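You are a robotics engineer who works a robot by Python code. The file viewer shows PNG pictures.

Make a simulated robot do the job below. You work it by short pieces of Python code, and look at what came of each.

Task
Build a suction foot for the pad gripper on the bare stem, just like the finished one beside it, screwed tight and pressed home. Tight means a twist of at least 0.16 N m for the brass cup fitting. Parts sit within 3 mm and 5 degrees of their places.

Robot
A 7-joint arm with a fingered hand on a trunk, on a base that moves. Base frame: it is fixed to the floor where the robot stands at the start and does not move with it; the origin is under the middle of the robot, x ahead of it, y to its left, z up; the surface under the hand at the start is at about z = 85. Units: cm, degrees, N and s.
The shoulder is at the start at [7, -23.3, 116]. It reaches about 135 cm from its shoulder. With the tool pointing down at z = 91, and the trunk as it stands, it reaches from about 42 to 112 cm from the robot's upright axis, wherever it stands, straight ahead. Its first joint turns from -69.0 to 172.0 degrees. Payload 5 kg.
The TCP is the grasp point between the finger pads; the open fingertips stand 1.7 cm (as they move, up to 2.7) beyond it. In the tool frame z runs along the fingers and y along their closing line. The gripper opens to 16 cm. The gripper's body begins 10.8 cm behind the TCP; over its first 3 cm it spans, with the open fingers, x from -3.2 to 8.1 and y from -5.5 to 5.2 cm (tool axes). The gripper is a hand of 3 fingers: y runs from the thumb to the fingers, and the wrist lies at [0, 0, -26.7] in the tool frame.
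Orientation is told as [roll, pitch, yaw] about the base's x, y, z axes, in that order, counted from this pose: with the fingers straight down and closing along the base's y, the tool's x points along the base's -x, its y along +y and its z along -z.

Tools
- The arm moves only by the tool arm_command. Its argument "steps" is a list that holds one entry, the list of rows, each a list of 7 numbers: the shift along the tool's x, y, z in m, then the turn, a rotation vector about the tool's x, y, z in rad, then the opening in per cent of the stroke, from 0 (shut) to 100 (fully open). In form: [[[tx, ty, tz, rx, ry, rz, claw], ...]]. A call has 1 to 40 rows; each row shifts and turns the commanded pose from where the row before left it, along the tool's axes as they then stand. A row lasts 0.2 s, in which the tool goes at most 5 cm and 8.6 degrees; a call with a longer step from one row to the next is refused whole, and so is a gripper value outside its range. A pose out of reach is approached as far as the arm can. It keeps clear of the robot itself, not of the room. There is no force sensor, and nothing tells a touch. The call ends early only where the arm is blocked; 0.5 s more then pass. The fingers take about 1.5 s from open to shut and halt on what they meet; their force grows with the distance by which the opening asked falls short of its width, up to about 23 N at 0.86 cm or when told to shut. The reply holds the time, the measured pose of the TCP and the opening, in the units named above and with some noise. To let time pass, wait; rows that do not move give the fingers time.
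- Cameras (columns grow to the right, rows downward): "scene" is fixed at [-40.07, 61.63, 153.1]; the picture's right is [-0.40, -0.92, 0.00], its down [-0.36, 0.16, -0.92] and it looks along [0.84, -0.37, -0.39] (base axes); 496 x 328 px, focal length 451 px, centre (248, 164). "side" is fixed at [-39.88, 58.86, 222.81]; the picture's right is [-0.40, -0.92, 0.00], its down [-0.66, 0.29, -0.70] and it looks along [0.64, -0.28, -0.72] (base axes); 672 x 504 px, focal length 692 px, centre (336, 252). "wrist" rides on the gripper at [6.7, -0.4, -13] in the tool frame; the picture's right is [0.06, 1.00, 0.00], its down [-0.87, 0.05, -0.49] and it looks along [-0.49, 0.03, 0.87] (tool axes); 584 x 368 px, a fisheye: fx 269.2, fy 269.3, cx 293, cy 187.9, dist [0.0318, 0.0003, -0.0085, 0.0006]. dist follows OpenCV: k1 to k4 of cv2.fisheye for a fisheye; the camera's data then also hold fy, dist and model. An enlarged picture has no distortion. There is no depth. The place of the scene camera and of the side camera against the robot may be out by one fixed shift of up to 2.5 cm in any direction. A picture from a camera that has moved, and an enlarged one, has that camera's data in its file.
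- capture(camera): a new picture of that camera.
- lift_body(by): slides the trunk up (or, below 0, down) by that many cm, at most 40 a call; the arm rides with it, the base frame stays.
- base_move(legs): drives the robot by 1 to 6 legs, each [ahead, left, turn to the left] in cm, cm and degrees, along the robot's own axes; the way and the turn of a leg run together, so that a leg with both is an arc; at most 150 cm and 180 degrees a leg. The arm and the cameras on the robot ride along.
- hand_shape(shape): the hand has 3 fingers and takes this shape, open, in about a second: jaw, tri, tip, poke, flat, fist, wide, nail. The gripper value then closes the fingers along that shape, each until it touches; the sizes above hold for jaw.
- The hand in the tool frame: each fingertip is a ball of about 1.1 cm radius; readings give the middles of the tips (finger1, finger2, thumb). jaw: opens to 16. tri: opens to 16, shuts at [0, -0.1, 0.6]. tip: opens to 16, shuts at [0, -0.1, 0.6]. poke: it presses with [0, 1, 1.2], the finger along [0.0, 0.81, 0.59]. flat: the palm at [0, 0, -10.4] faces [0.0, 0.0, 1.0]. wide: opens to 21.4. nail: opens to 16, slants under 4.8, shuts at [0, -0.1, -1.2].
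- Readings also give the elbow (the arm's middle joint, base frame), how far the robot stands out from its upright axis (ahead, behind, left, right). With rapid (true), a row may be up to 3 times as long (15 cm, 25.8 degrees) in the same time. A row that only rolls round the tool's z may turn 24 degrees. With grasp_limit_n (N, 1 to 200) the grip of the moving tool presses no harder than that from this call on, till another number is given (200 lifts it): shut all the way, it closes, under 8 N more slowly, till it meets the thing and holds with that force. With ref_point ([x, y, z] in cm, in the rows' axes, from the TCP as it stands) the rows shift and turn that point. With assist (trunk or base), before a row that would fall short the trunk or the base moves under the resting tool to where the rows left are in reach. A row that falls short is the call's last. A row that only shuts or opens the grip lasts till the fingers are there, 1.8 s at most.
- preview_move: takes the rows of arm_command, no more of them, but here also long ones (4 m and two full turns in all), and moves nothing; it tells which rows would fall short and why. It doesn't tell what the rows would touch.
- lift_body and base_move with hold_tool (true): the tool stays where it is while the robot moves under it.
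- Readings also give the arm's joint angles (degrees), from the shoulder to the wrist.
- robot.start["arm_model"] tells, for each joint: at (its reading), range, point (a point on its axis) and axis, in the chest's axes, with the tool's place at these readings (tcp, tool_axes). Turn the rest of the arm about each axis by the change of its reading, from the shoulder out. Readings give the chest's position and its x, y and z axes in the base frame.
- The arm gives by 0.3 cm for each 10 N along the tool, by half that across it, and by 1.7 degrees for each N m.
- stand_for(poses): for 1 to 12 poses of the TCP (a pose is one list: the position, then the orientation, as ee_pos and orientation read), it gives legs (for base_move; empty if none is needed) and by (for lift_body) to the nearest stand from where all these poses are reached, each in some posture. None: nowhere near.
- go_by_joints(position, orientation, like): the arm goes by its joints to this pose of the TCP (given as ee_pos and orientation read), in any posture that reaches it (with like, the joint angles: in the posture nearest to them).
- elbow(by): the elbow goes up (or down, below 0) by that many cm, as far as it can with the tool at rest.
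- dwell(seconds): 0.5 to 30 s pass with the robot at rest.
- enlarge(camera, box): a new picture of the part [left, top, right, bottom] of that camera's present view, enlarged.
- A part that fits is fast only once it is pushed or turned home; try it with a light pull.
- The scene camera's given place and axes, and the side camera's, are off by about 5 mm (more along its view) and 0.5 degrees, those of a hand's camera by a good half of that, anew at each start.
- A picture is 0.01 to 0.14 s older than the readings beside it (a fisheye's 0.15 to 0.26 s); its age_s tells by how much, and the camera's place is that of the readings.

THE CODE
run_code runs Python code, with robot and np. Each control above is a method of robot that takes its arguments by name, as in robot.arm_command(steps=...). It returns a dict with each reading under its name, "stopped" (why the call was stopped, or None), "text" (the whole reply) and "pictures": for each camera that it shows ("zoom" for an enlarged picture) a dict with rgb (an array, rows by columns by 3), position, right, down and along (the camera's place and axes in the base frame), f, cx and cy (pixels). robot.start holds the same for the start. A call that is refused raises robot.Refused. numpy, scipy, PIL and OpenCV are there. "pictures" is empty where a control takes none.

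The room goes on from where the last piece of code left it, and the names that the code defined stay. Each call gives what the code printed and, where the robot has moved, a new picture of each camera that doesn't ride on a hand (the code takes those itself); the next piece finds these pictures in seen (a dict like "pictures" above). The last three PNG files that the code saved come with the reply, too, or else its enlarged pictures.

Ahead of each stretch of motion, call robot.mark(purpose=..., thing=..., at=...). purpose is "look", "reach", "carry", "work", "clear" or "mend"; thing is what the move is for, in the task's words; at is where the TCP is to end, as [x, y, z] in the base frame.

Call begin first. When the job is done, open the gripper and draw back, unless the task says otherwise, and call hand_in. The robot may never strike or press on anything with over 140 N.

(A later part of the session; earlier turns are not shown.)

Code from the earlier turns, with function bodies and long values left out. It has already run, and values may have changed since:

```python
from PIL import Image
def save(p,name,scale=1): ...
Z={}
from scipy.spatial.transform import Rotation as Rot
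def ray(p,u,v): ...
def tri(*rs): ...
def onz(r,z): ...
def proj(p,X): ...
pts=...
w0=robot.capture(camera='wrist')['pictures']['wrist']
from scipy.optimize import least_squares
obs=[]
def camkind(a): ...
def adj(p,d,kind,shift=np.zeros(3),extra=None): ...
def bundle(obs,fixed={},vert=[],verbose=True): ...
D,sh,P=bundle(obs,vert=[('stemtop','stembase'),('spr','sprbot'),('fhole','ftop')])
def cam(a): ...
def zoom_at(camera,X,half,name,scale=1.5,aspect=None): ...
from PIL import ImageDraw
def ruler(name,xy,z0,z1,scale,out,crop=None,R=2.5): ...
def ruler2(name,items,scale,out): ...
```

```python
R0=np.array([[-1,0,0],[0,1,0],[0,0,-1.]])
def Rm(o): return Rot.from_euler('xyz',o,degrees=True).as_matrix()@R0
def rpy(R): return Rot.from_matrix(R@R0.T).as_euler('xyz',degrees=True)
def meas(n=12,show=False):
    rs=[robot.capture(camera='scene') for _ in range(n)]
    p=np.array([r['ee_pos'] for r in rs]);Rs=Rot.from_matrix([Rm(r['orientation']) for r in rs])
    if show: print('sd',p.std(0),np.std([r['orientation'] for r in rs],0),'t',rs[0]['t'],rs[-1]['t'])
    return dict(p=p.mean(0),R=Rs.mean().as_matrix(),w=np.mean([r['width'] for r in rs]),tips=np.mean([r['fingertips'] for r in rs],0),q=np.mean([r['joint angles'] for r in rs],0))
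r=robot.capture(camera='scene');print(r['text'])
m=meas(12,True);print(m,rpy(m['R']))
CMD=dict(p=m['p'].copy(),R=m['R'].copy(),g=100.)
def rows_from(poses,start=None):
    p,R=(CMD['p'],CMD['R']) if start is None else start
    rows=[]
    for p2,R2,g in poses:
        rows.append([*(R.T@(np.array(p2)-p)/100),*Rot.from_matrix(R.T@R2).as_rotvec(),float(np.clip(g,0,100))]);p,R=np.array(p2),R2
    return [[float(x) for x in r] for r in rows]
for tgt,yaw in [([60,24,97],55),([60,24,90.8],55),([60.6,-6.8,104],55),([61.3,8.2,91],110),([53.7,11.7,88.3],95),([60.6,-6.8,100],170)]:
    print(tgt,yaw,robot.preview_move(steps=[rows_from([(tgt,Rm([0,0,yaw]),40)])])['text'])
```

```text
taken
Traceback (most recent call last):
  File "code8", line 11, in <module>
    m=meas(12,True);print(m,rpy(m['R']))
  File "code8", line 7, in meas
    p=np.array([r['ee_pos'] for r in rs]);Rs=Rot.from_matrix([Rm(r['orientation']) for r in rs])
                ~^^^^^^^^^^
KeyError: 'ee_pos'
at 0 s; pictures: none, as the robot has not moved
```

```python
rs=[robot.capture(camera='wrist') for _ in range(5)]
print(rs[0].keys())
for r in rs:
    p=r['pictures']['wrist'];print(p['position'],p['right'].tolist(),p['along'].tolist(),p['dist'].tolist())
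S=robot.start
CMD=dict(p=np.array(S['ee_pos'],float),R=Rm(S['orientation']),g=100.)
def rows_from(poses,start=None):
    p,R=(CMD['p'],CMD['R']) if start is None else start
    rows=[]
    for p2,R2,g in poses:
        rows.append([*(R.T@(np.array(p2)-p)/100),*Rot.from_matrix(R.T@R2).as_rotvec(),float(np.clip(g,0,100))]);p,R=np.array(p2),R2
    return [[float(x) for x in r] for r in rows]
for tgt,yaw in [([60,24,97],55),([60,24,90.8],55),([60.6,-6.8,104],55),([61.3,8.2,91],110),([53.7,11.7,88.3],95),([60.6,-6.8,100],170)]:
    r=robot.preview_move(steps=[rows_from([(tgt,Rm([0,0,yaw]),40)])]);print(tgt,yaw,r)
```

```text
dict_keys(['stopped', 'text', 'taken', 'pictures'])
[ 58.73 -23.59 135.64] [-0.0616, 0.9981, 0.0021] [0.4902, 0.0321, -0.871] [0.0318, 0.0003, -0.0085, 0.0006]
[ 58.73 -23.59 135.64] [-0.0616, 0.9981, 0.0021] [0.4902, 0.0321, -0.871] [0.0318, 0.0003, -0.0085, 0.0006]
[ 58.73 -23.59 135.64] [-0.0616, 0.9981, 0.0021] [0.4902, 0.0321, -0.871] [0.0318, 0.0003, -0.0085, 0.0006]
[ 58.73 -23.59 135.64] [-0.0616, 0.9981, 0.0021] [0.4902, 0.0321, -0.871] [0.0318, 0.0003, -0.0085, 0.0006]
[ 58.73 -23.59 135.64] [-0.0616, 0.9981, 0.0021] [0.4902, 0.0321, -0.871] [0.0318, 0.0003, -0.0085, 0.0006]
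[60, 24, 97] 55 {'stopped': None, 'text': 'every row is in reach\nfingertips at the last pose, as now bent (base frame): [[51.7, 28.0, 96.3], [53.4, 30.5, 96.3], [67.5, 18.9, 96.5]]', 'every row is in reach': '', 'fingertips at the last pose, as now bent (base frame)': [[51.7, 28.0, 96.3], [53.4, 30.5, 96.3], [67.5, 18.9, 96.5]], 'pictures': {}}
[60, 24, 90.8] 55 {'stopped': None, 'text': 'every row is in reach\nfingertips at the last pose, as now bent (base frame): [[51.7, 28.0, 90.1], [53.4, 30.5, 90.1], [67.5, 18.8, 90.3]]', 'every row is in reach': '', 'fingertips at the last pose, as now bent (base frame)': [[51.7, 28.0, 90.1], [53.4, 30.5, 90.1], [67.5, 18.8, 90.3]], 'pictures': {}}
[60.6, -6.8, 104] 55 {'stopped': None, 'text': 'every row is in reach\nfingertips at the last pose, as now bent (base frame): [[52.3, -2.7, 103.3], [54.0, -0.3, 103.3], [68.1, -11.9, 103.6]]', 'every row is in reach': '', 'fingertips at the last pose, as now bent (base frame)': [[52.3, -2.7, 103.3], [54.0, -0.3, 103.3], [68.1, -11.9, 103.6]], 'pictures': {}}
[61.3, 8.2, 91] 110 {'stopped': None, 'text': 'every row is in reach\nfingertips at the last pose, as now bent (base frame): [[53.3, 3.8, 90.3], [52.3, 6.6, 90.3], [69.9, 11.5, 90.6]]', 'every row is in reach': '', 'fingertips at the last pose, as now bent (base frame)': [[53.3, 3.8, 90.3], [52.3, 6.6, 90.3], [69.9, 11.5, 90.6]], 'pictures': {}}
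[53.7, 11.7, 88.3] 95 {'stopped': None, 'text': 'every row is in reach\nfingertips at the last pose, as now bent (base frame): [[44.8, 9.5, 87.6], [44.6, 12.5, 87.6], [62.8, 12.6, 87.8]]', 'every row is in reach': '', 'fingertips at the last pose, as now bent (base frame)': [[44.8, 9.5, 87.6], [44.6, 12.5, 87.6], [62.8, 12.6, 87.8]], 'pictures': {}}
[60.6, -6.8, 100] 170 {'stopped': None, 'text': 'every row is in reach\nfingertips at the last pose, as now bent (base frame): [[60.5, -15.8, 99.4], [57.5, -15.3, 99.4], [62.2, 2.4, 99.5]]', 'every row is in reach': '', 'fingertips at the last pose, as now bent (base frame)': [[60.5, -15.8, 99.4], [57.5, -15.3, 99.4], [62.2, 2.4, 99.5]], 'pictures': {}}
at 0 s; pictures: scene, side
```

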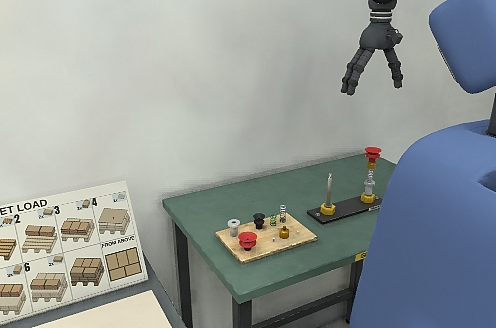

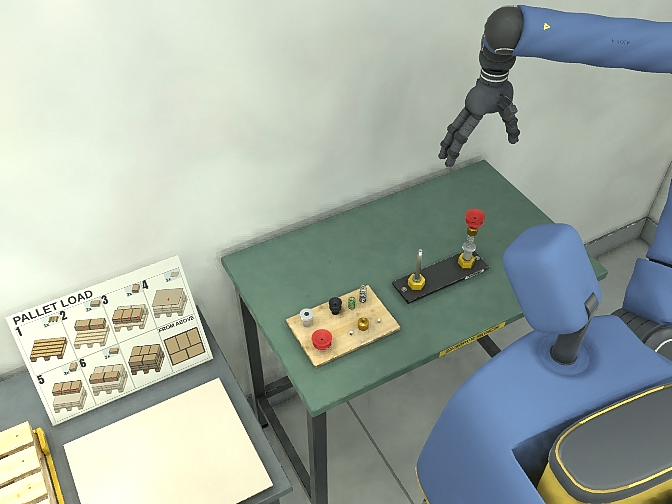

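```python
from scipy.interpolate import PchipInterpolator
LAST={}
def send(poses,quiet=False,**kw):
    global LAST
    for i in range(0,len(poses),40):
        ch=poses[i:i+40]
        r=robot.arm_command(steps=[rows_from(ch)],**kw)
        CMD.update(p=np.array(ch[-1][0],float),R=ch[-1][1].copy(),g=ch[-1][2]);LAST=r
        if r['stopped']: print('STOPPED',r['text']);return r
    if not quiet: show(r)
    return r
def show(r):
    print('t',r['t'],'pos',r['ee_pos'],'ori',r['orientation'],'w',r['width'],'| cmd',CMD['p'],rpy(CMD['R']).round(2),'\n tips',r['fingertips'],'q',r['joint angles'])
    ex=[l for l in r['text'].split('\n') if l.split(':')[0] not in ('t','ee_pos','orientation','width','shape','fingertips','joint angles','elbow','trunk travel left (down, up)','robot x, y, heading','stands out','chest position','chest axes')]
    if ex: print(ex)
YAW=[0.]
def path(way,v=3.5,w=7.5,nmin=3,tilt=None):
    # way: list of (pos,yaw,g); smooth curve through them, eased at both ends
    o0=rpy(CMD['R']);o0[2]=YAW[0]
    t1=o0[:2] if tilt is None else np.array(tilt,float)
    W=np.array([[*CMD['p'],o0[2],CMD['g']]]+[[*p,y,g] for p,y,g in way],float)
    seg=np.maximum(np.maximum(np.linalg.norm(np.diff(W[:,:3],axis=0),axis=1)/v,np.abs(np.diff(W[:,3]))/w),1e-3)
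    s=np.concatenate([[0],np.cumsum(seg)]);f=PchipInterpolator(s,W)
    n=max(nmin,int(np.ceil(s[-1]))+2)
    while True:
        k=np.arange(n)+.5;sp=np.minimum(1,np.minimum(k,n-k)/2.5);u=np.cumsum(sp)/sp.sum()
        Q=f(u*s[-1]);A=np.vstack([W[0],Q]);dd=np.diff(A,axis=0)
        if np.linalg.norm(dd[:,:3],axis=1).max()<=min(4.9,v*1.25) and np.abs(dd[:,3]).max()<=8.3: break
        n+=1
    return [(q[:3],Rm([*(o0[:2]+(t1-o0[:2])*uu),q[3]]),q[4]) for q,uu in zip(Q,u)],W[-1,3]
def go(way,v=3.5,w=7.5,nmin=3,tilt=None,**kw):
    ps,y=path(way,v,w,nmin,tilt);r=send(ps,**kw);YAW[0]=y;return r
YAW[0]=rpy(CMD['R'])[2]
robot.mark(purpose='reach',thing='guide bushing',at=[60,24,90.9])
r=go([([61.5,14,107],42,45),([60,24,96.5],55,34)],tilt=[0,0])
print(r['text'])
Z['w1']=robot.capture(camera='wrist')['pictures']['wrist'];save(Z['w1'],'w1.png',2)
```

```text
t 4.8 pos [59.88, 24.17, 96.59] ori [0.0, 0.4, 54.8] w 5.6 | cmd [60.  24.  96.5] [ 0.  0. 55.] 
 tips [[1.46, 3.88, 0.59], [-1.5, 3.81, 0.62], [-0.03, -3.97, 0.47]] q [130.2, -5.0, -114.3, 103.2, -53.6, 32.9, 55.2]
["joints allow a turn about the tool's z of: [120.0, -140.0]"]
t: 4.8
ee_pos: [59.88, 24.17, 96.59]
orientation: [0.0, 0.4, 54.8]
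width: 5.6
shape: jaw
fingertips: [[1.46, 3.88, 0.59], [-1.5, 3.81, 0.62], [-0.03, -3.97, 0.47]]
joint angles: [130.2, -5.0, -114.3, 103.2, -53.6, 32.9, 55.2]
elbow: [50.45, -15.02, 150.73]
joints allow a turn about the tool's z of: [120.0, -140.0]
trunk travel left (down, up): [-55.0, 39.0]
robot x, y, heading: [0.29, -0.03, 0.0]
stands out: [67.8, 28.0, 31.3, 30.9]
chest position: [0.5, -0.08, 115.89]
chest axes: [[1.0, 0.0001, -0.0041], [0.0, 1.0, 0.0007], [0.0041, -0.0007, 1.0]]
at 5 s; pictures: scene, side, w1.png
```

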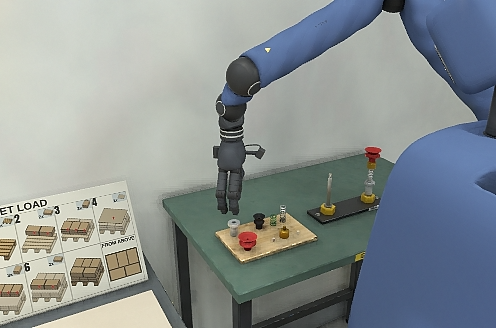

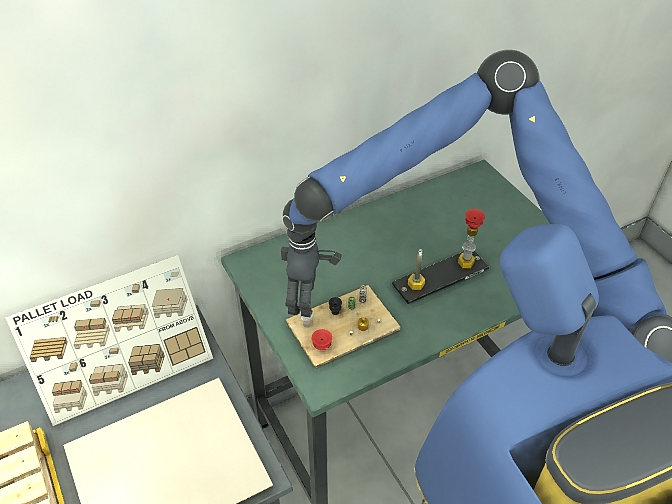

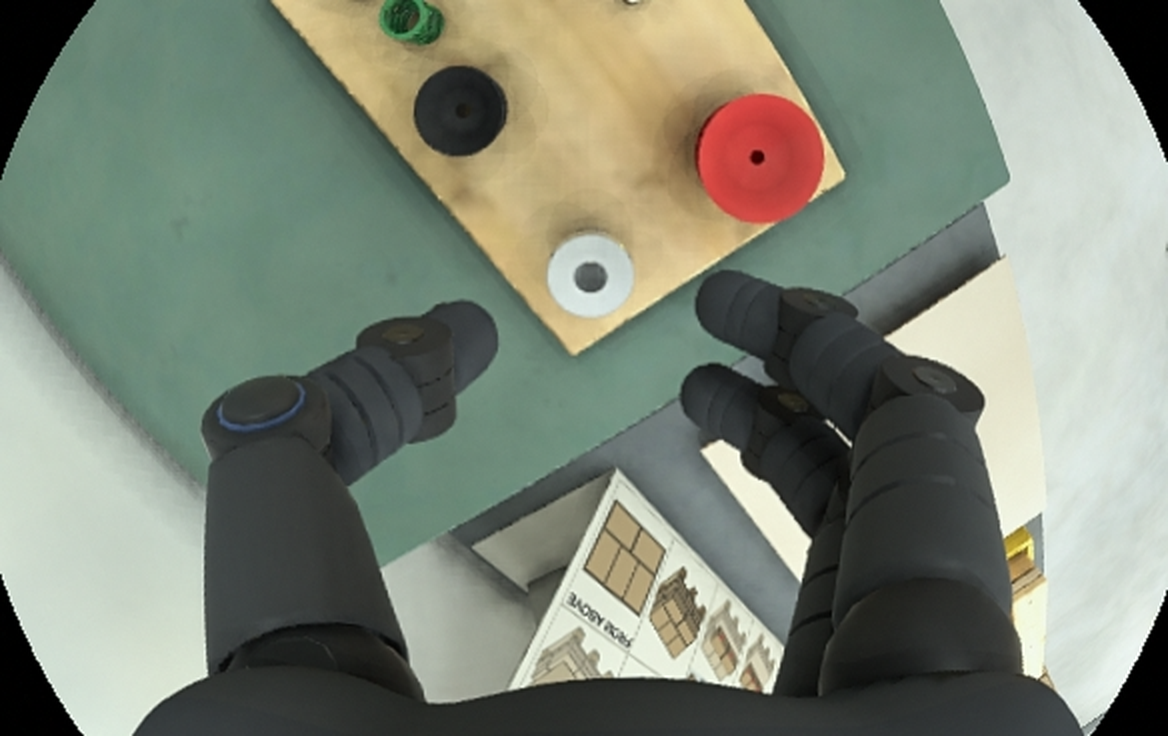

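```python
zoom_at('wrist',P['bush'],45,'w1b',1.5)
zoom_at('wrist',P['redhole'],45,'w1r',1.5)
Z['w1k']=robot.enlarge(camera='wrist',box=[175,0,275,90])['pictures']['zoom'];save(Z['w1k'],'w1k.png',1.5)
for k in ['w1b','w1r','w1k']:
    print(k,Z[k]['position'],[ (n,proj(cam(k),P[n])[0]*1.5) for n in ['bush','redhole','blk','green']])
```

```text
w1b [ 56.39  18.57 109.52] [('bush', array([439.864, 456.243])), ('redhole', array([1293.245, -197.431])), ('blk', array([-221.967, -443.132])), ('green', array([ -648.73 , -1141.191]))]
w1r [ 56.39  18.57 109.52] [('bush', array([-276.31 , 1000.529])), ('redhole', array([389.803, 490.298])), ('blk', array([-792.908,  298.515])), ('green', array([-1126.022,  -246.362]))]
w1k [ 56.39  18.57 109.52] [('bush', array([ 958.719, 1207.497])), ('redhole', array([1548.396,  755.815])), ('blk', array([501.402, 586.039])), ('green', array([206.513, 103.688]))]
at 5 s; pictures: w1b.png, w1r.png, w1k.png
```

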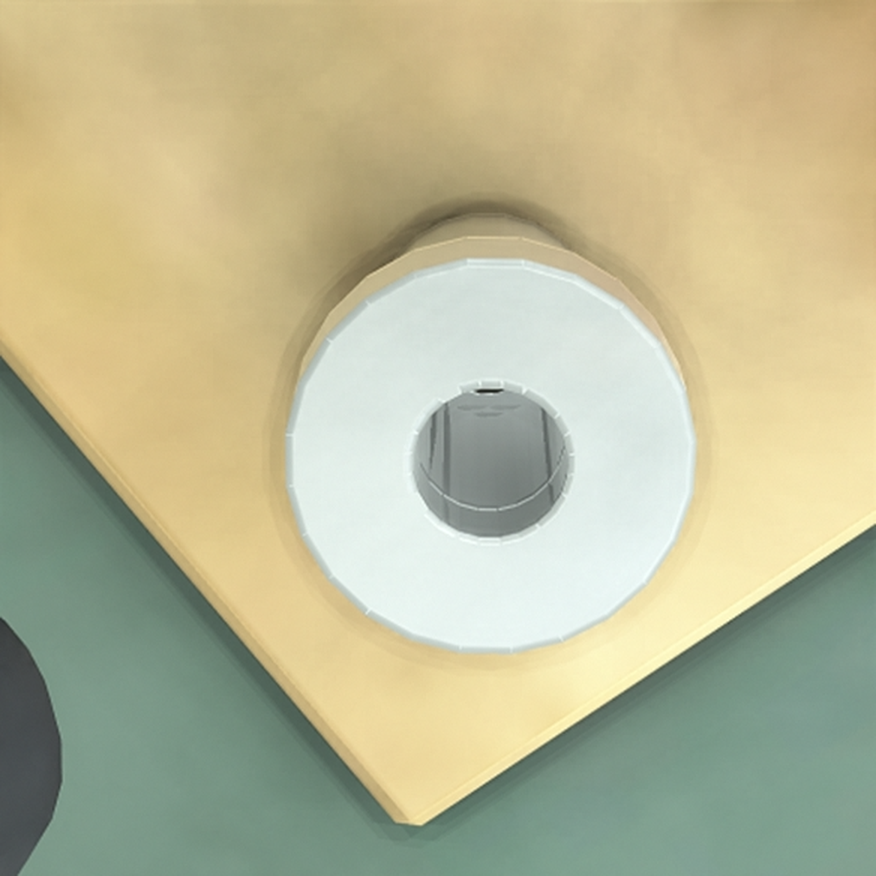

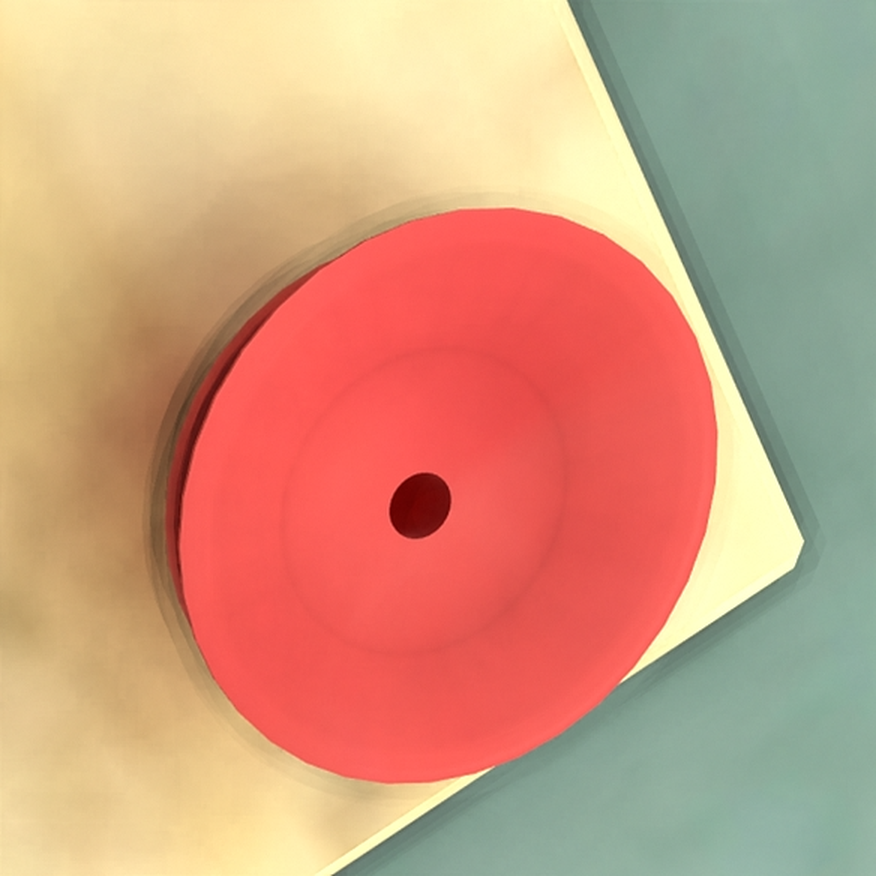

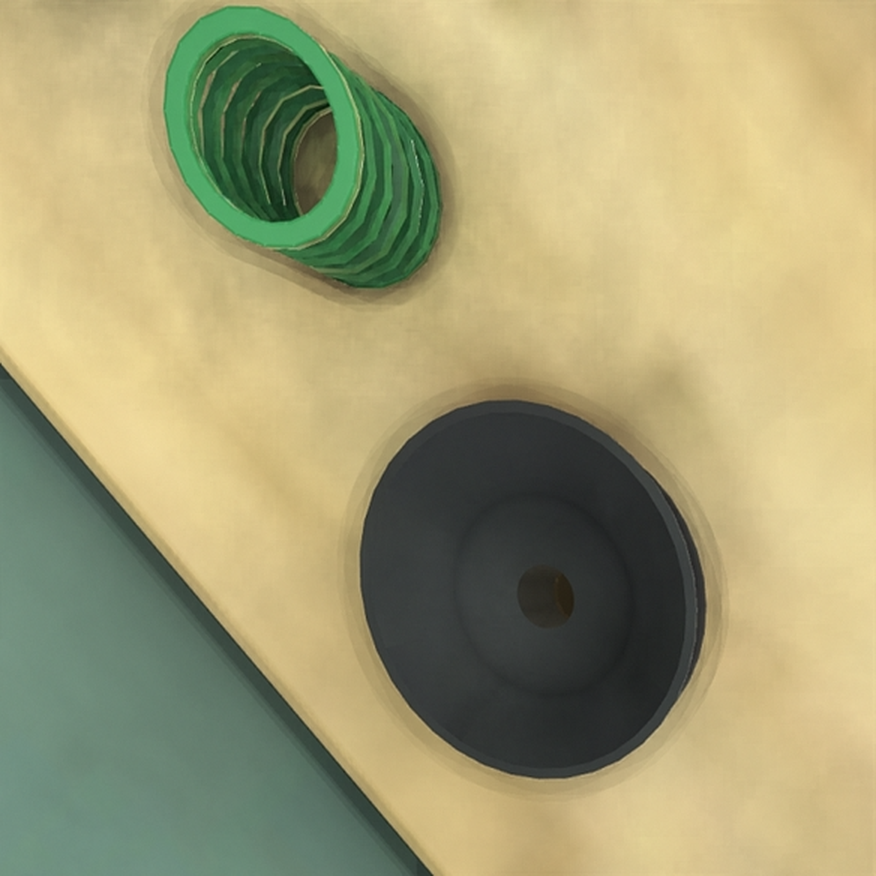

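```python
for k,a,u,w in [('bush','w1b',492,460),('redhole','w1r',420.5,506),('blk','w1k',545.5,596),('green','w1k',263,128)]:
    obs.append((k,a,u/1.5,w/1.5))
VERT=[('stemtop','stembase'),('spr','sprbot'),('fhole','ftop')]
D,sh,P=bundle(obs,vert=VERT)
def pose(r): return np.array(r['ee_pos'],float),Rm(r['orientation'])
p,R=pose(LAST)
def mount(c,r):
    p,R=pose(r);return R.T@(np.array(c['position'])-p),R.T@np.stack([c['right'],c['down'],c['along']],1)
print(mount(Z['w1'],LAST),mount(w0,robot.start))
def overlay(name,items,out,scale=1.5):
    c=cam(name);im=Image.fromarray(Z[name]['rgb'].astype('uint8'));im=im.resize((int(im.width*scale),int(im.height*scale)),Image.BICUBIC)
    d=ImageDraw.Draw(im)
    for X,col in items:
        q=proj(c,X)*scale
        for u,v in q: d.ellipse([u-1,v-1,u+1,v+1],fill=col)
    im.save(out)
def circ(C,r,n=(0,0,1),k=48):
    n=np.array(n,float);n/=np.linalg.norm(n);a=np.cross(n,[1,0.1,0.03]);a/=np.linalg.norm(a);b=np.cross(n,a)
    t=np.linspace(0,2*np.pi,k,endpoint=False);return np.array(C)+r*(np.outer(np.cos(t),a)+np.outer(np.sin(t),b))
def balls(name,r):
    p,R=pose(r);c=cam(name)
    return [(circ(p+R@np.array(t),1.1,p+R@np.array(t)-c['position']),'cyan') for t in r['fingertips']]
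zoom_at('scene',p+[0,0,-2],36,'c1',2);overlay('c1',balls('c1',LAST),'a.png',2)
zoom_at('side',p+[0,0,-2],45,'s1',2);overlay('s1',balls('s1',LAST),'b.png',1.5)
overlay('w1',balls('w1',LAST),'c.png',2.5)
```

```text
cost 9.190856956704144 D {'wrist': array([-0.17 , -0.058, -0.069,  0.183,  0.069,  0.013]), 'scene': array([-0.07 ,  0.057, -0.354,  0.308, -0.465,  0.02 ]), 'side': array([-0.023,  0.075,  0.128, -0.179,  0.049,  0.021])} sh [-1.054  1.373 -0.777] sd wrist [0.201 0.248 0.285 0.201 0.162 0.181]
bcorner [65.416  4.759 85.671] [0.237 0.196 0.342]
blk [60.493 16.218 88.811] [0.221 0.2   0.331]
brass [53.504 11.771 88.936] [0.195 0.181 0.332]
bush [59.794 24.17  89.77 ] [0.225 0.217 0.33 ]
fhole [ 61.939 -22.752 102.376] [0.234 0.18  0.349]
fscrew [ 62.18  -26.407  86.239] [0.25  0.184 0.382]
ftop [ 61.937 -22.765 103.095] [0.237 0.184 0.349]
green [60.318 11.719 88.828] [0.217 0.191 0.33 ]
peg1 [52.485 15.487 86.591] [0.196 0.188 0.336]
peg2 [53.221  7.557 86.599] [0.194 0.175 0.338]
redhole [51.815 23.488 88.785] [0.195 0.202 0.329]
redtop [51.755 23.475 89.522] [0.243 0.212 0.358]
spr [61.194  8.25  90.54 ] [0.219 0.189 0.331]
sprbot [61.187  8.249 85.745] [0.225 0.19  0.344]
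stembase [60.501 -6.852 88.334] [0.224 0.173 0.35 ]
stemtop [60.506 -6.823 98.574] [0.216 0.172 0.329]
big [(('green', 'w_b'), np.float64(1.3)), (('bcorner', 's_b'), np.float64(1.1)), (('bcorner', 'w_b'), np.float64(1.1)), (('green', 's_b'), np.float64(1.0)), (('stembase', 's_p'), np.float64(1.0)), (('spr', 's_b'), np.float64(0.9))]
(array([  6.678,  -0.376, -12.884]), array([[ 0.063, -0.868, -0.493],
       [ 0.998,  0.055,  0.03 ],
       [ 0.001, -0.494,  0.87 ]])) (array([  6.672,  -0.379, -12.879]), array([[ 0.063, -0.869, -0.492],
       [ 0.998,  0.055,  0.031],
       [-0.   , -0.493,  0.87 ]]))
at 5 s; pictures: s1.png, b.png, c.png
```

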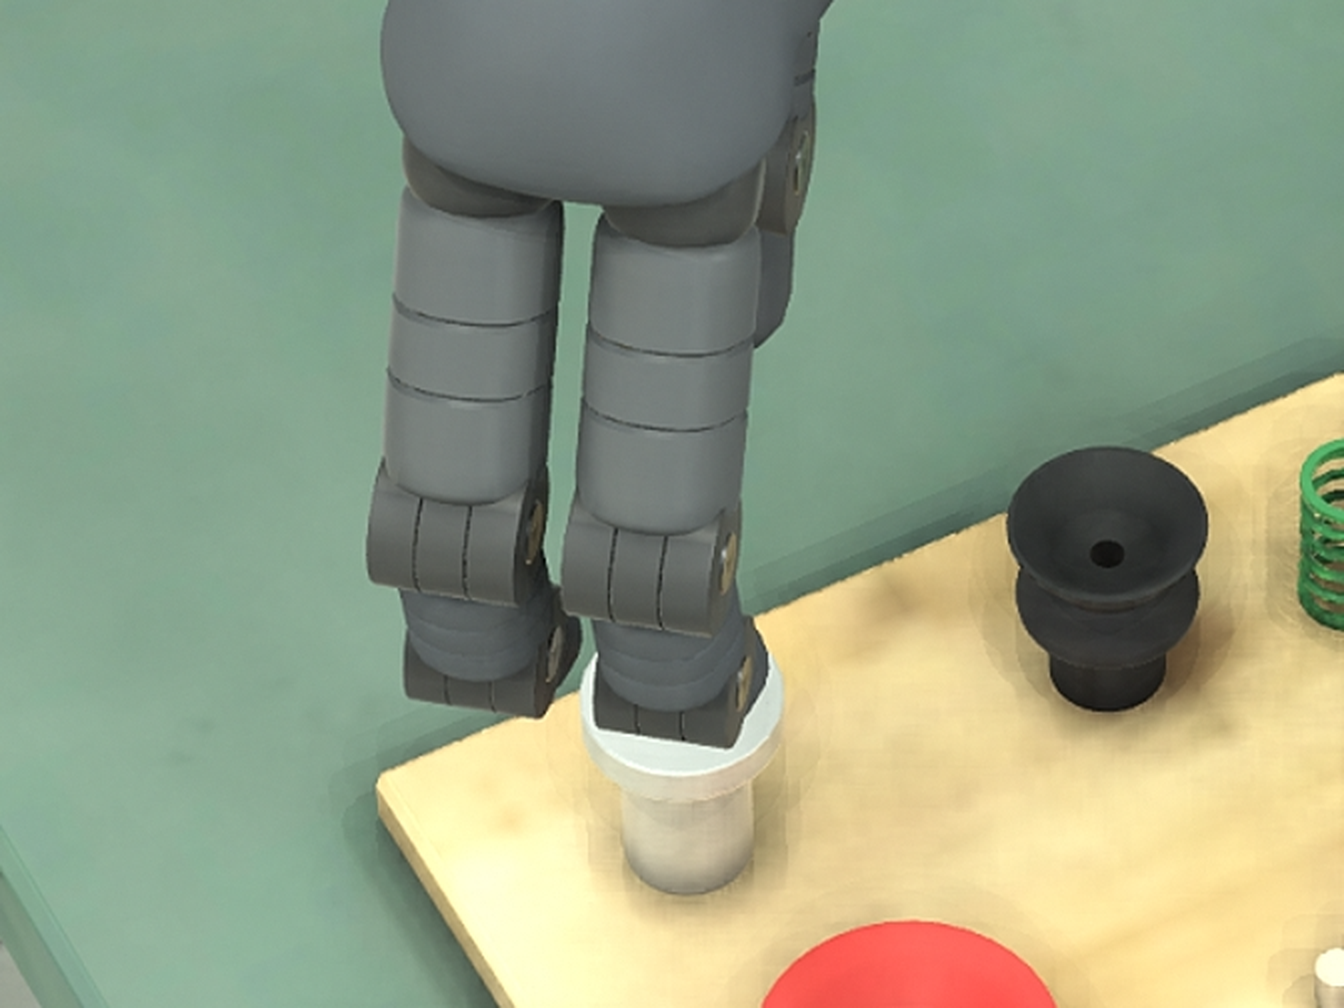

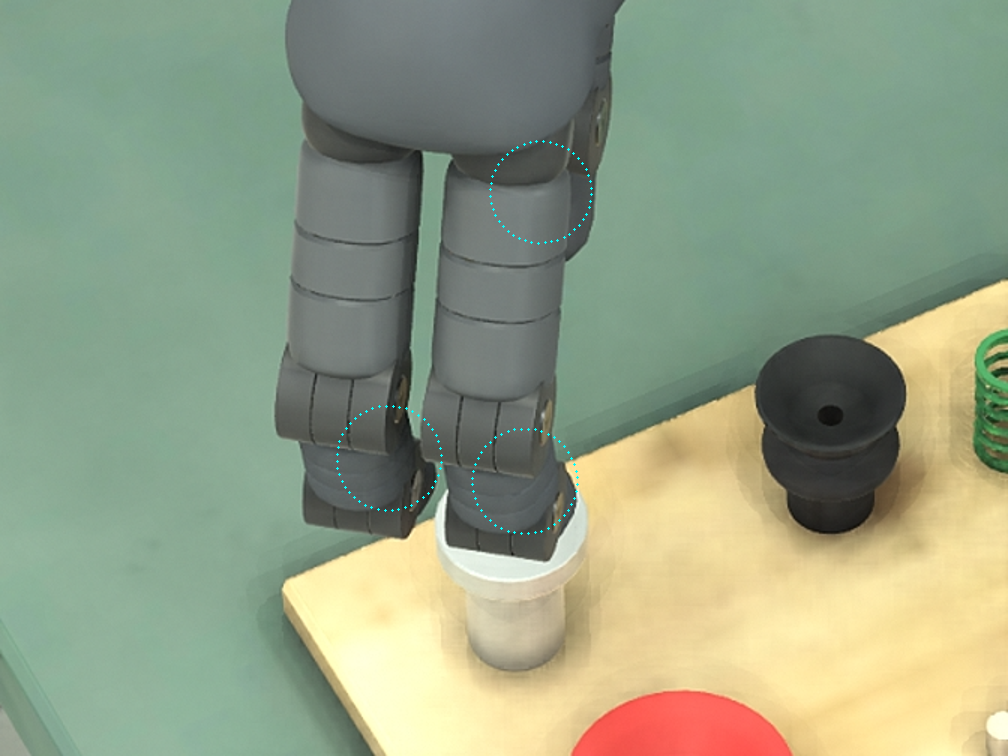

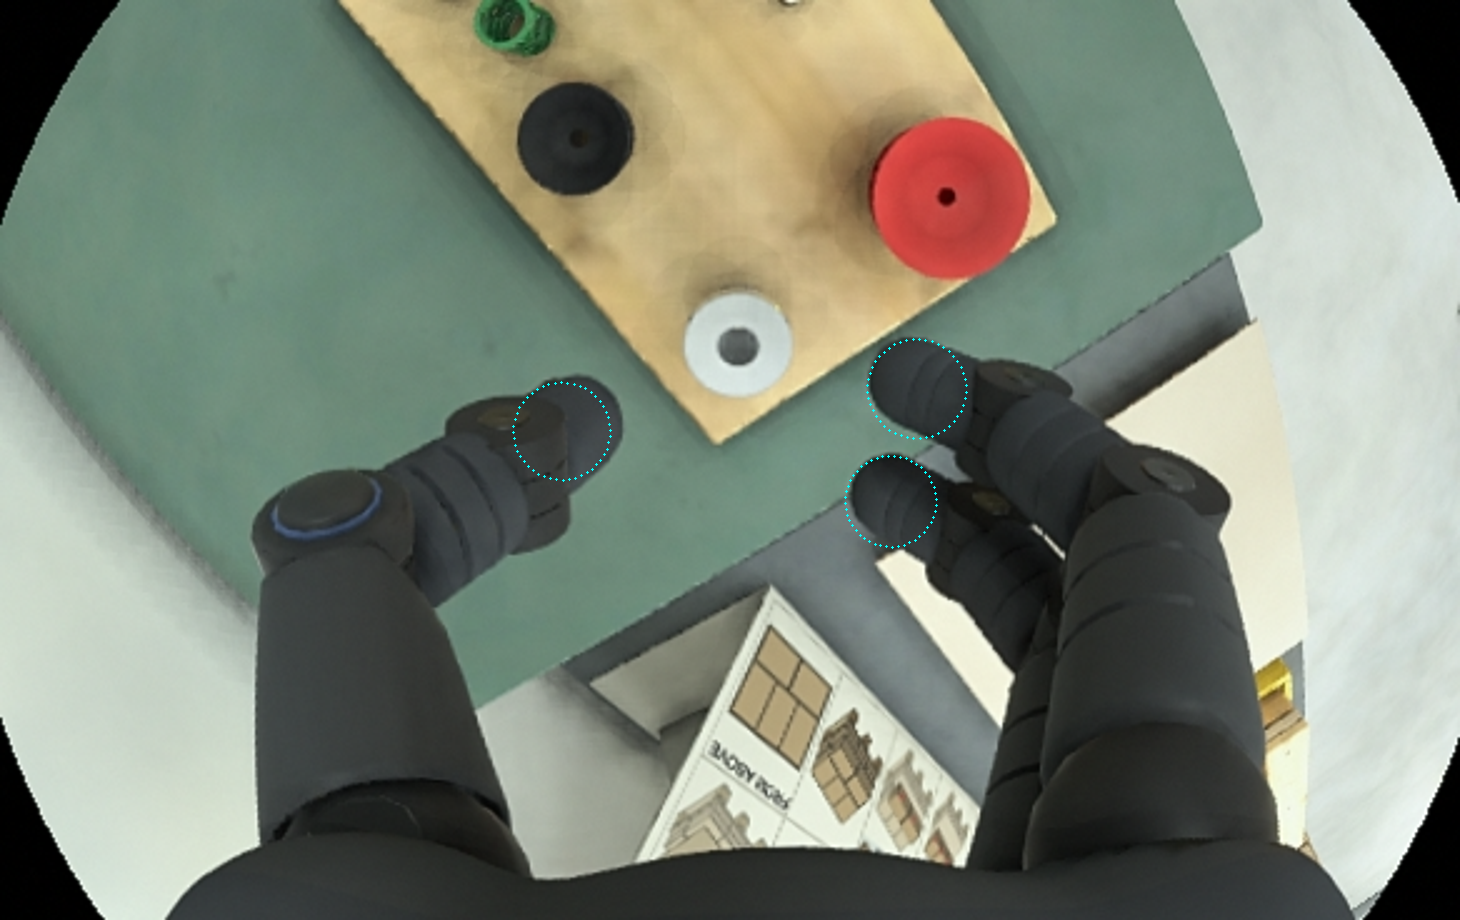

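```python
Z['w1t']=robot.enlarge(camera='wrist',box=[320,120,410,225])['pictures']['zoom']
Z['w1u']=robot.enlarge(camera='wrist',box=[185,130,275,220])['pictures']['zoom']
overlay('w1t',balls('w1t',LAST),'b.png',1.5);overlay('w1u',balls('w1u',LAST),'c.png',1.5)
overlay('c1',balls('c1',LAST),'a.png',3)
```

```text
at 5 s; pictures: b.png, c.png, a.png
```

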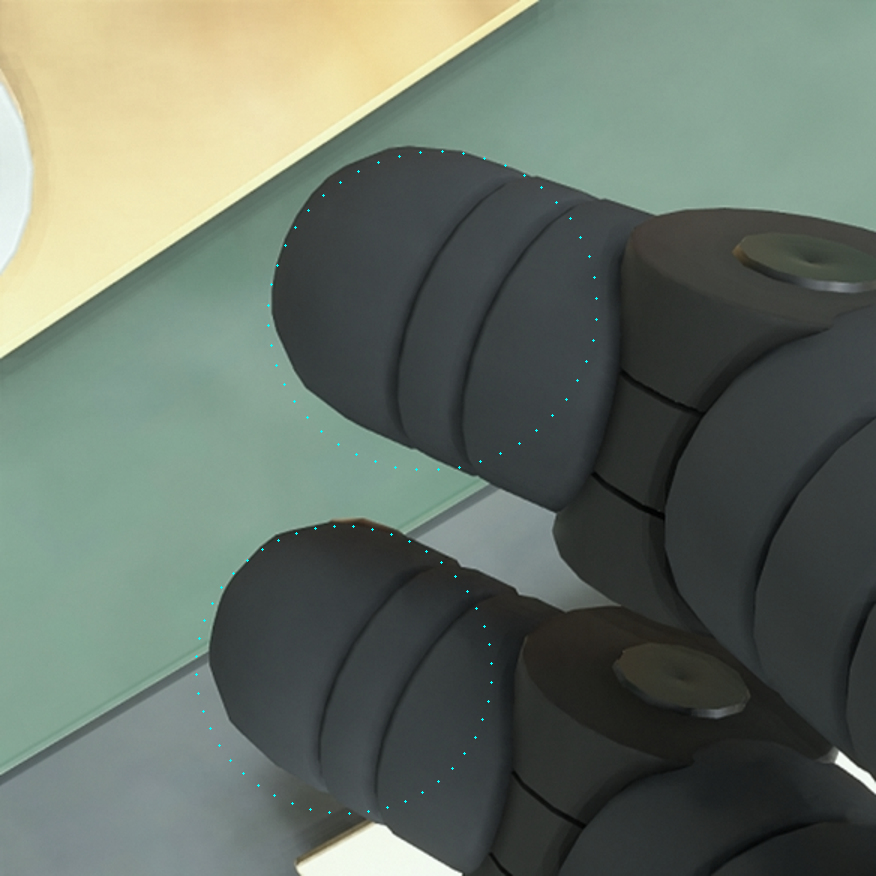

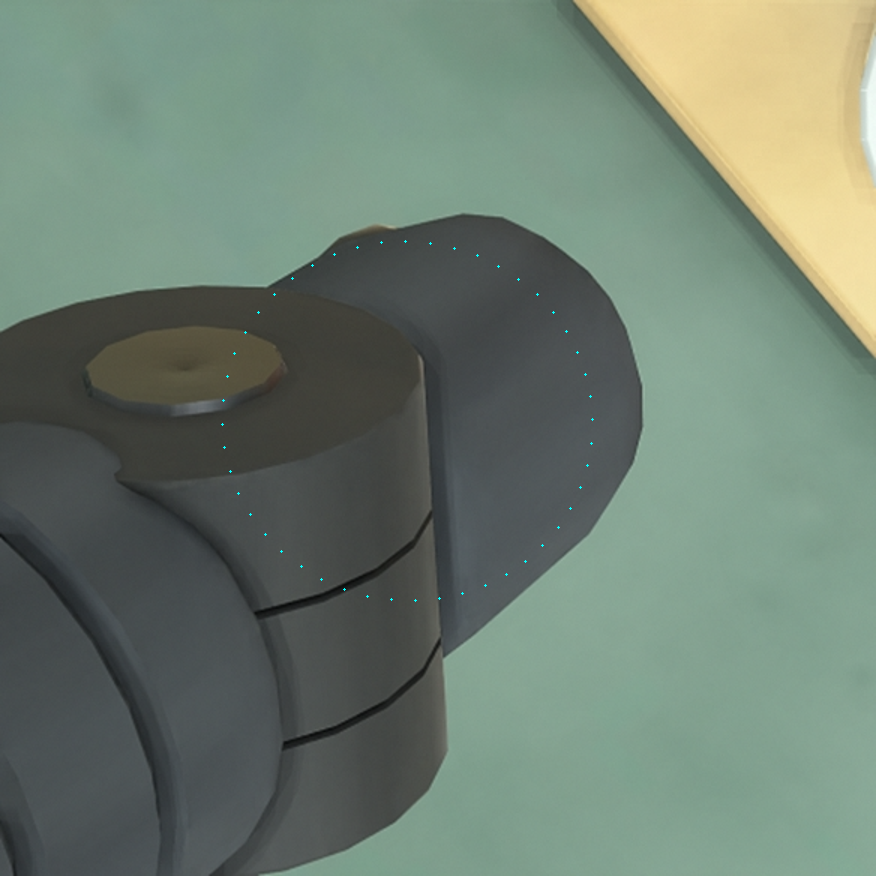

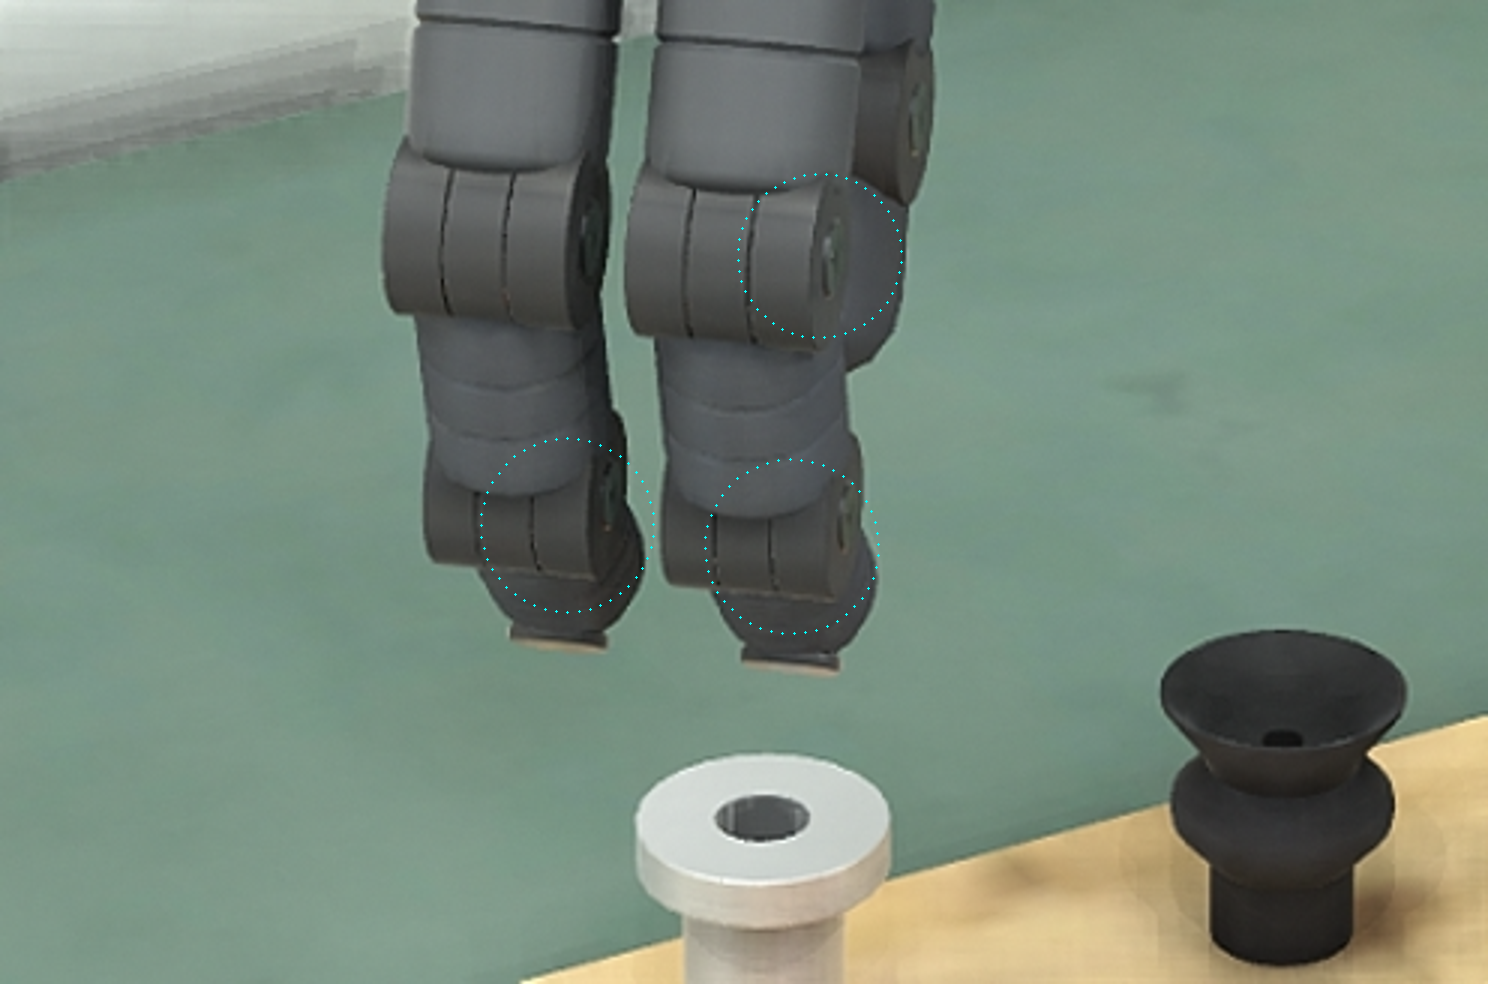

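```python
r=go([([60.06,23.93,90.1],55,29)],v=2.5,tilt=[0,-0.2])
zoom_at('scene',P['bush']+[0,0,-1],26,'c2',2);overlay('c2',balls('c2',LAST),'a.png',2.5)
Z['w2']=robot.enlarge(camera='wrist',box=[200,95,400,275])['pictures']['zoom']
overlay('w2',balls('w2',LAST)+[(circ(P['bush'],1.7),'red')],'b.png',2)
```

```text
t 6.1 pos [59.89, 24.19, 90.22] ori [-0.3, -0.2, 54.9] w 4.63 | cmd [60.06 23.93 90.1 ] [-0.  -0.2 55. ] 
 tips [[1.43, 3.42, 0.68], [-1.45, 3.39, 0.65], [-0.04, -3.53, 0.48]] q [125.8, -6.2, -116.7, 104.2, -51.9, 26.8, 56.4]
["joints allow a turn about the tool's z of: [120.0, -130.0]"]
at 6 s; pictures: scene, side, c2.png, a.png, b.png
```

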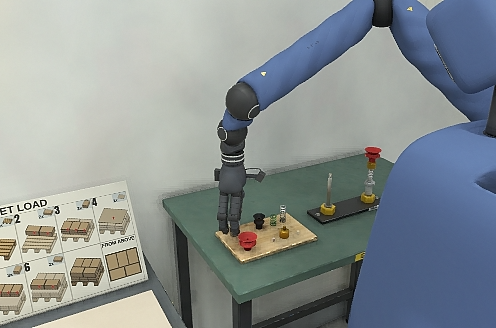

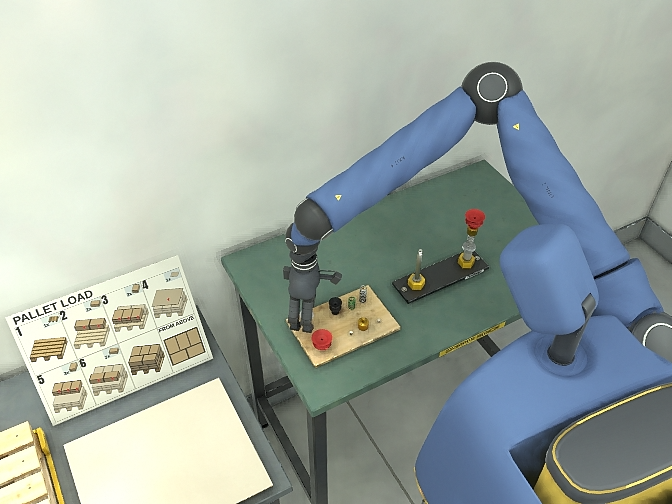

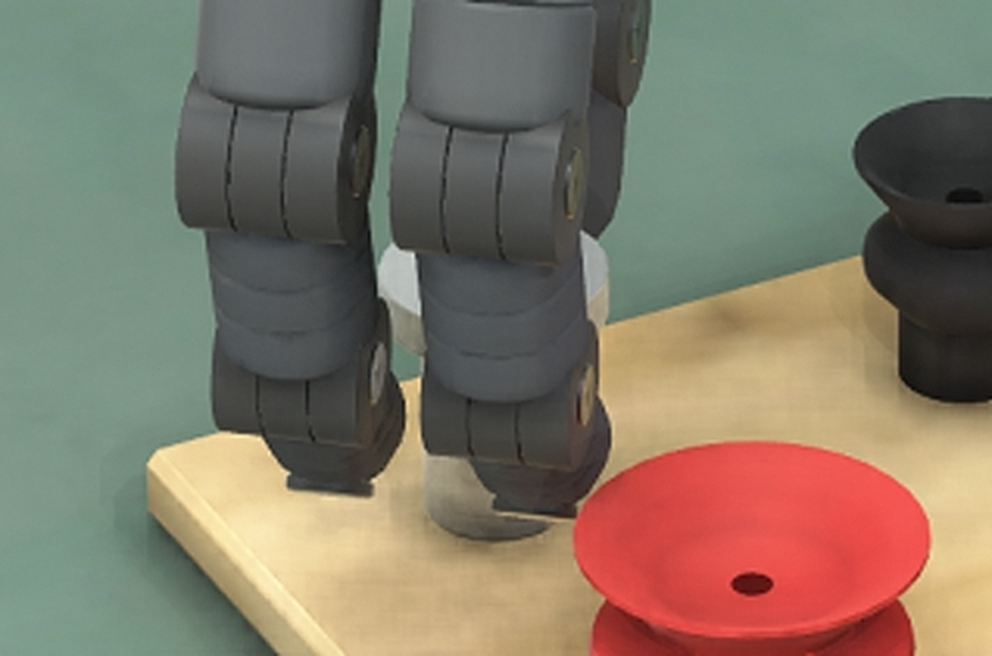

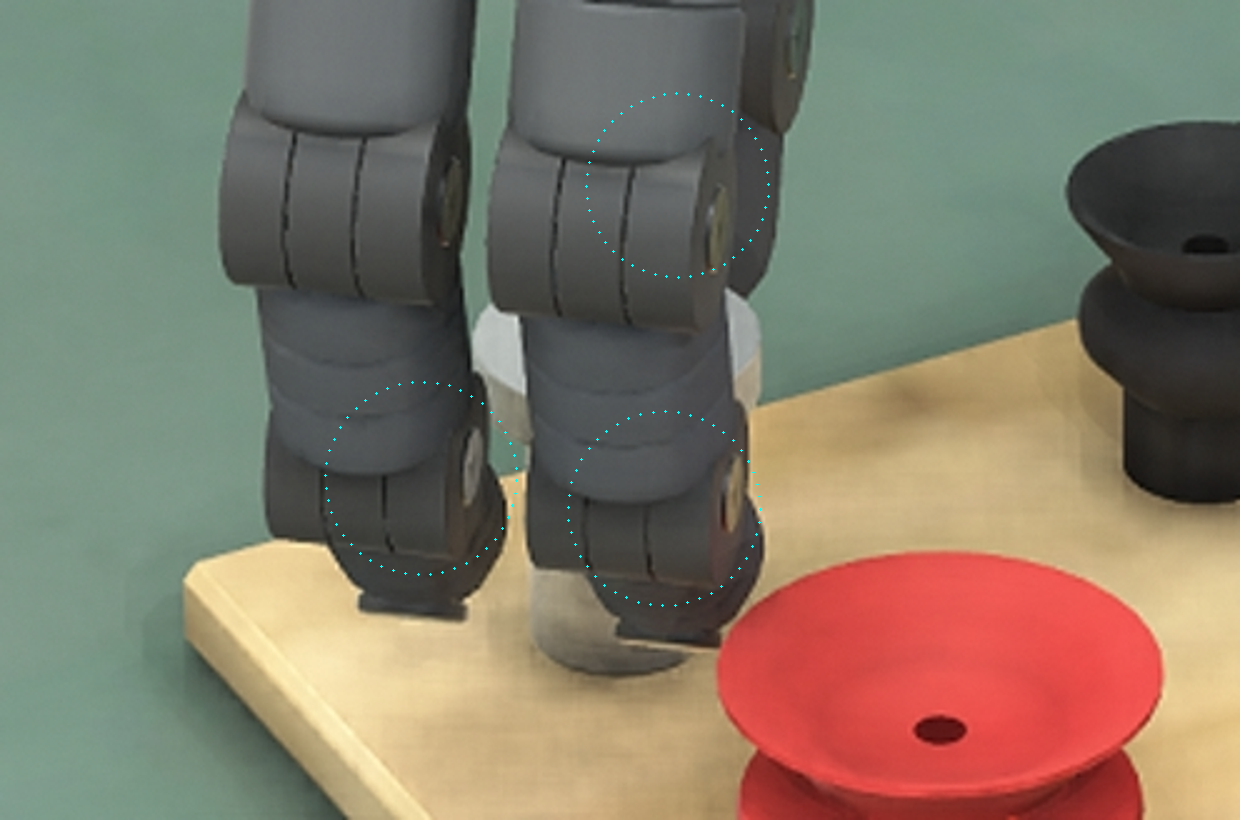

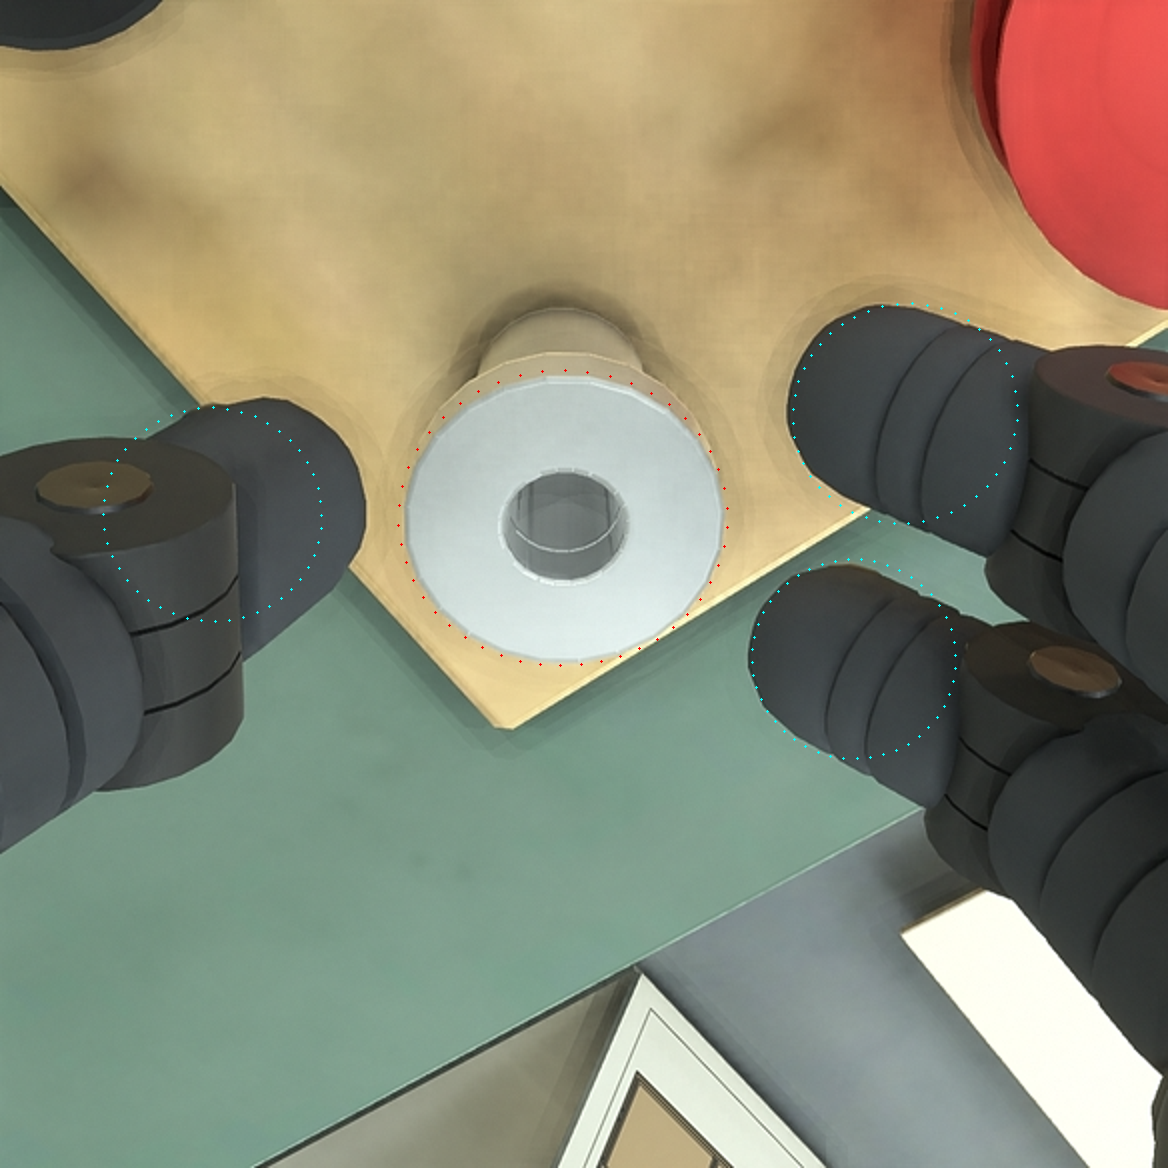

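```python
from scipy.ndimage import map_coordinates, gaussian_filter
def edgefit(name,C,r,n=(0,0,1),span=0.25,k=72,sel=None,ret=False):
    # find strongest edge near circle, return plane points
    c=cam(name);im=gaussian_filter(Z[name]['rgb'].astype(float),(0.8,0.8,0))
    pts=circ(C,1.,n,k)-C;out=[];px=[]
    ts=np.linspace(-span,span,81)
    for e in pts:
        if sel is not None and not sel(e): continue
        X=np.array(C)+np.outer(r+ts,e);q=proj(c,X)-0.5
        if q.min()<1 or q[:,0].max()>im.shape[1]-2 or q[:,1].max()>im.shape[0]-2: continue
        v=np.stack([map_coordinates(im[...,j],[q[:,1],q[:,0]],order=1) for j in range(3)],1)
        g=np.linalg.norm(np.gradient(v,axis=0),axis=1);i=np.argmax(g)
        out.append(X[i]);px.append(q[i]+.5)
    out=np.array(out)
    a=pts[0];b=np.cross(np.array(n,float)/np.linalg.norm(n),a)
    uv=np.stack([(out-C)@a,(out-C)@b],1)
    s=least_squares(lambda x:np.linalg.norm(uv-x[:2],axis=1)-x[2],[0,0,r],loss='cauchy',f_scale=0.015)
    Cc=np.array(C)+s.x[0]*a+s.x[1]*b
    return Cc,s.x[2],np.median(np.abs(s.fun))
for nm in ['w1b','w2','c_b1','s_b','w_b','c1']:
    C=P['bush'].copy()
    for it in range(2): C,rr,e=edgefit(nm,C,1.68,span=0.15)
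    print(nm,C,rr,e,'cam z',cam(nm)['position'][2])
```

```text
w1b [59.775 24.179 89.77 ] 1.6621647551123677 0.008761743932007793 cam z 109.55156786264821
w2 [59.773 24.171 89.77 ] 1.6224517569149004 0.014386896212685185 cam z 103.20208053249975
c_b1 [59.691 24.198 89.77 ] 1.699851831633313 0.012643172622553323 cam z 152.40976578080185
s_b [59.726 24.177 89.77 ] 1.690217372423654 0.011661644028211349 cam z 221.88922441632204
w_b [59.822 24.192 89.77 ] 1.6881431505834075 0.028109735969806926 cam z 135.67078515622796
c1 [59.713 24.197 89.77 ] 1.7234138436273558 0.018866555640419502 cam z 152.40976578080185
at 6 s; pictures: none, as the robot has not moved
```

```python
Z['w0']=w0
Dsave={k:v.copy() for k,v in D.items()}
ims=[]
for dz in (0,-0.65):
    D['wrist']=Dsave['wrist']+[0,0,dz,0,0,0]
    overlay('w0',balls('w0',robot.start),'t.png',5)
    im=Image.open('t.png');a=im.crop((500,650,950,1150));b=im.crop((1980,650,2480,1150))
    c=Image.new('RGB',(950,500));c.paste(a,(0,0));c.paste(b,(450,0));ims.append(c)
c=Image.new('RGB',(950,1000));c.paste(ims[0],(0,0));c.paste(ims[1],(0,500));c.save('a.png')
overlay('w2',balls('w2',LAST),'b.png',2)
D['wrist']=Dsave['wrist'].copy()
import os;os.remove('t.png')
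```

```text
at 6 s; pictures: a.png, b.png
```

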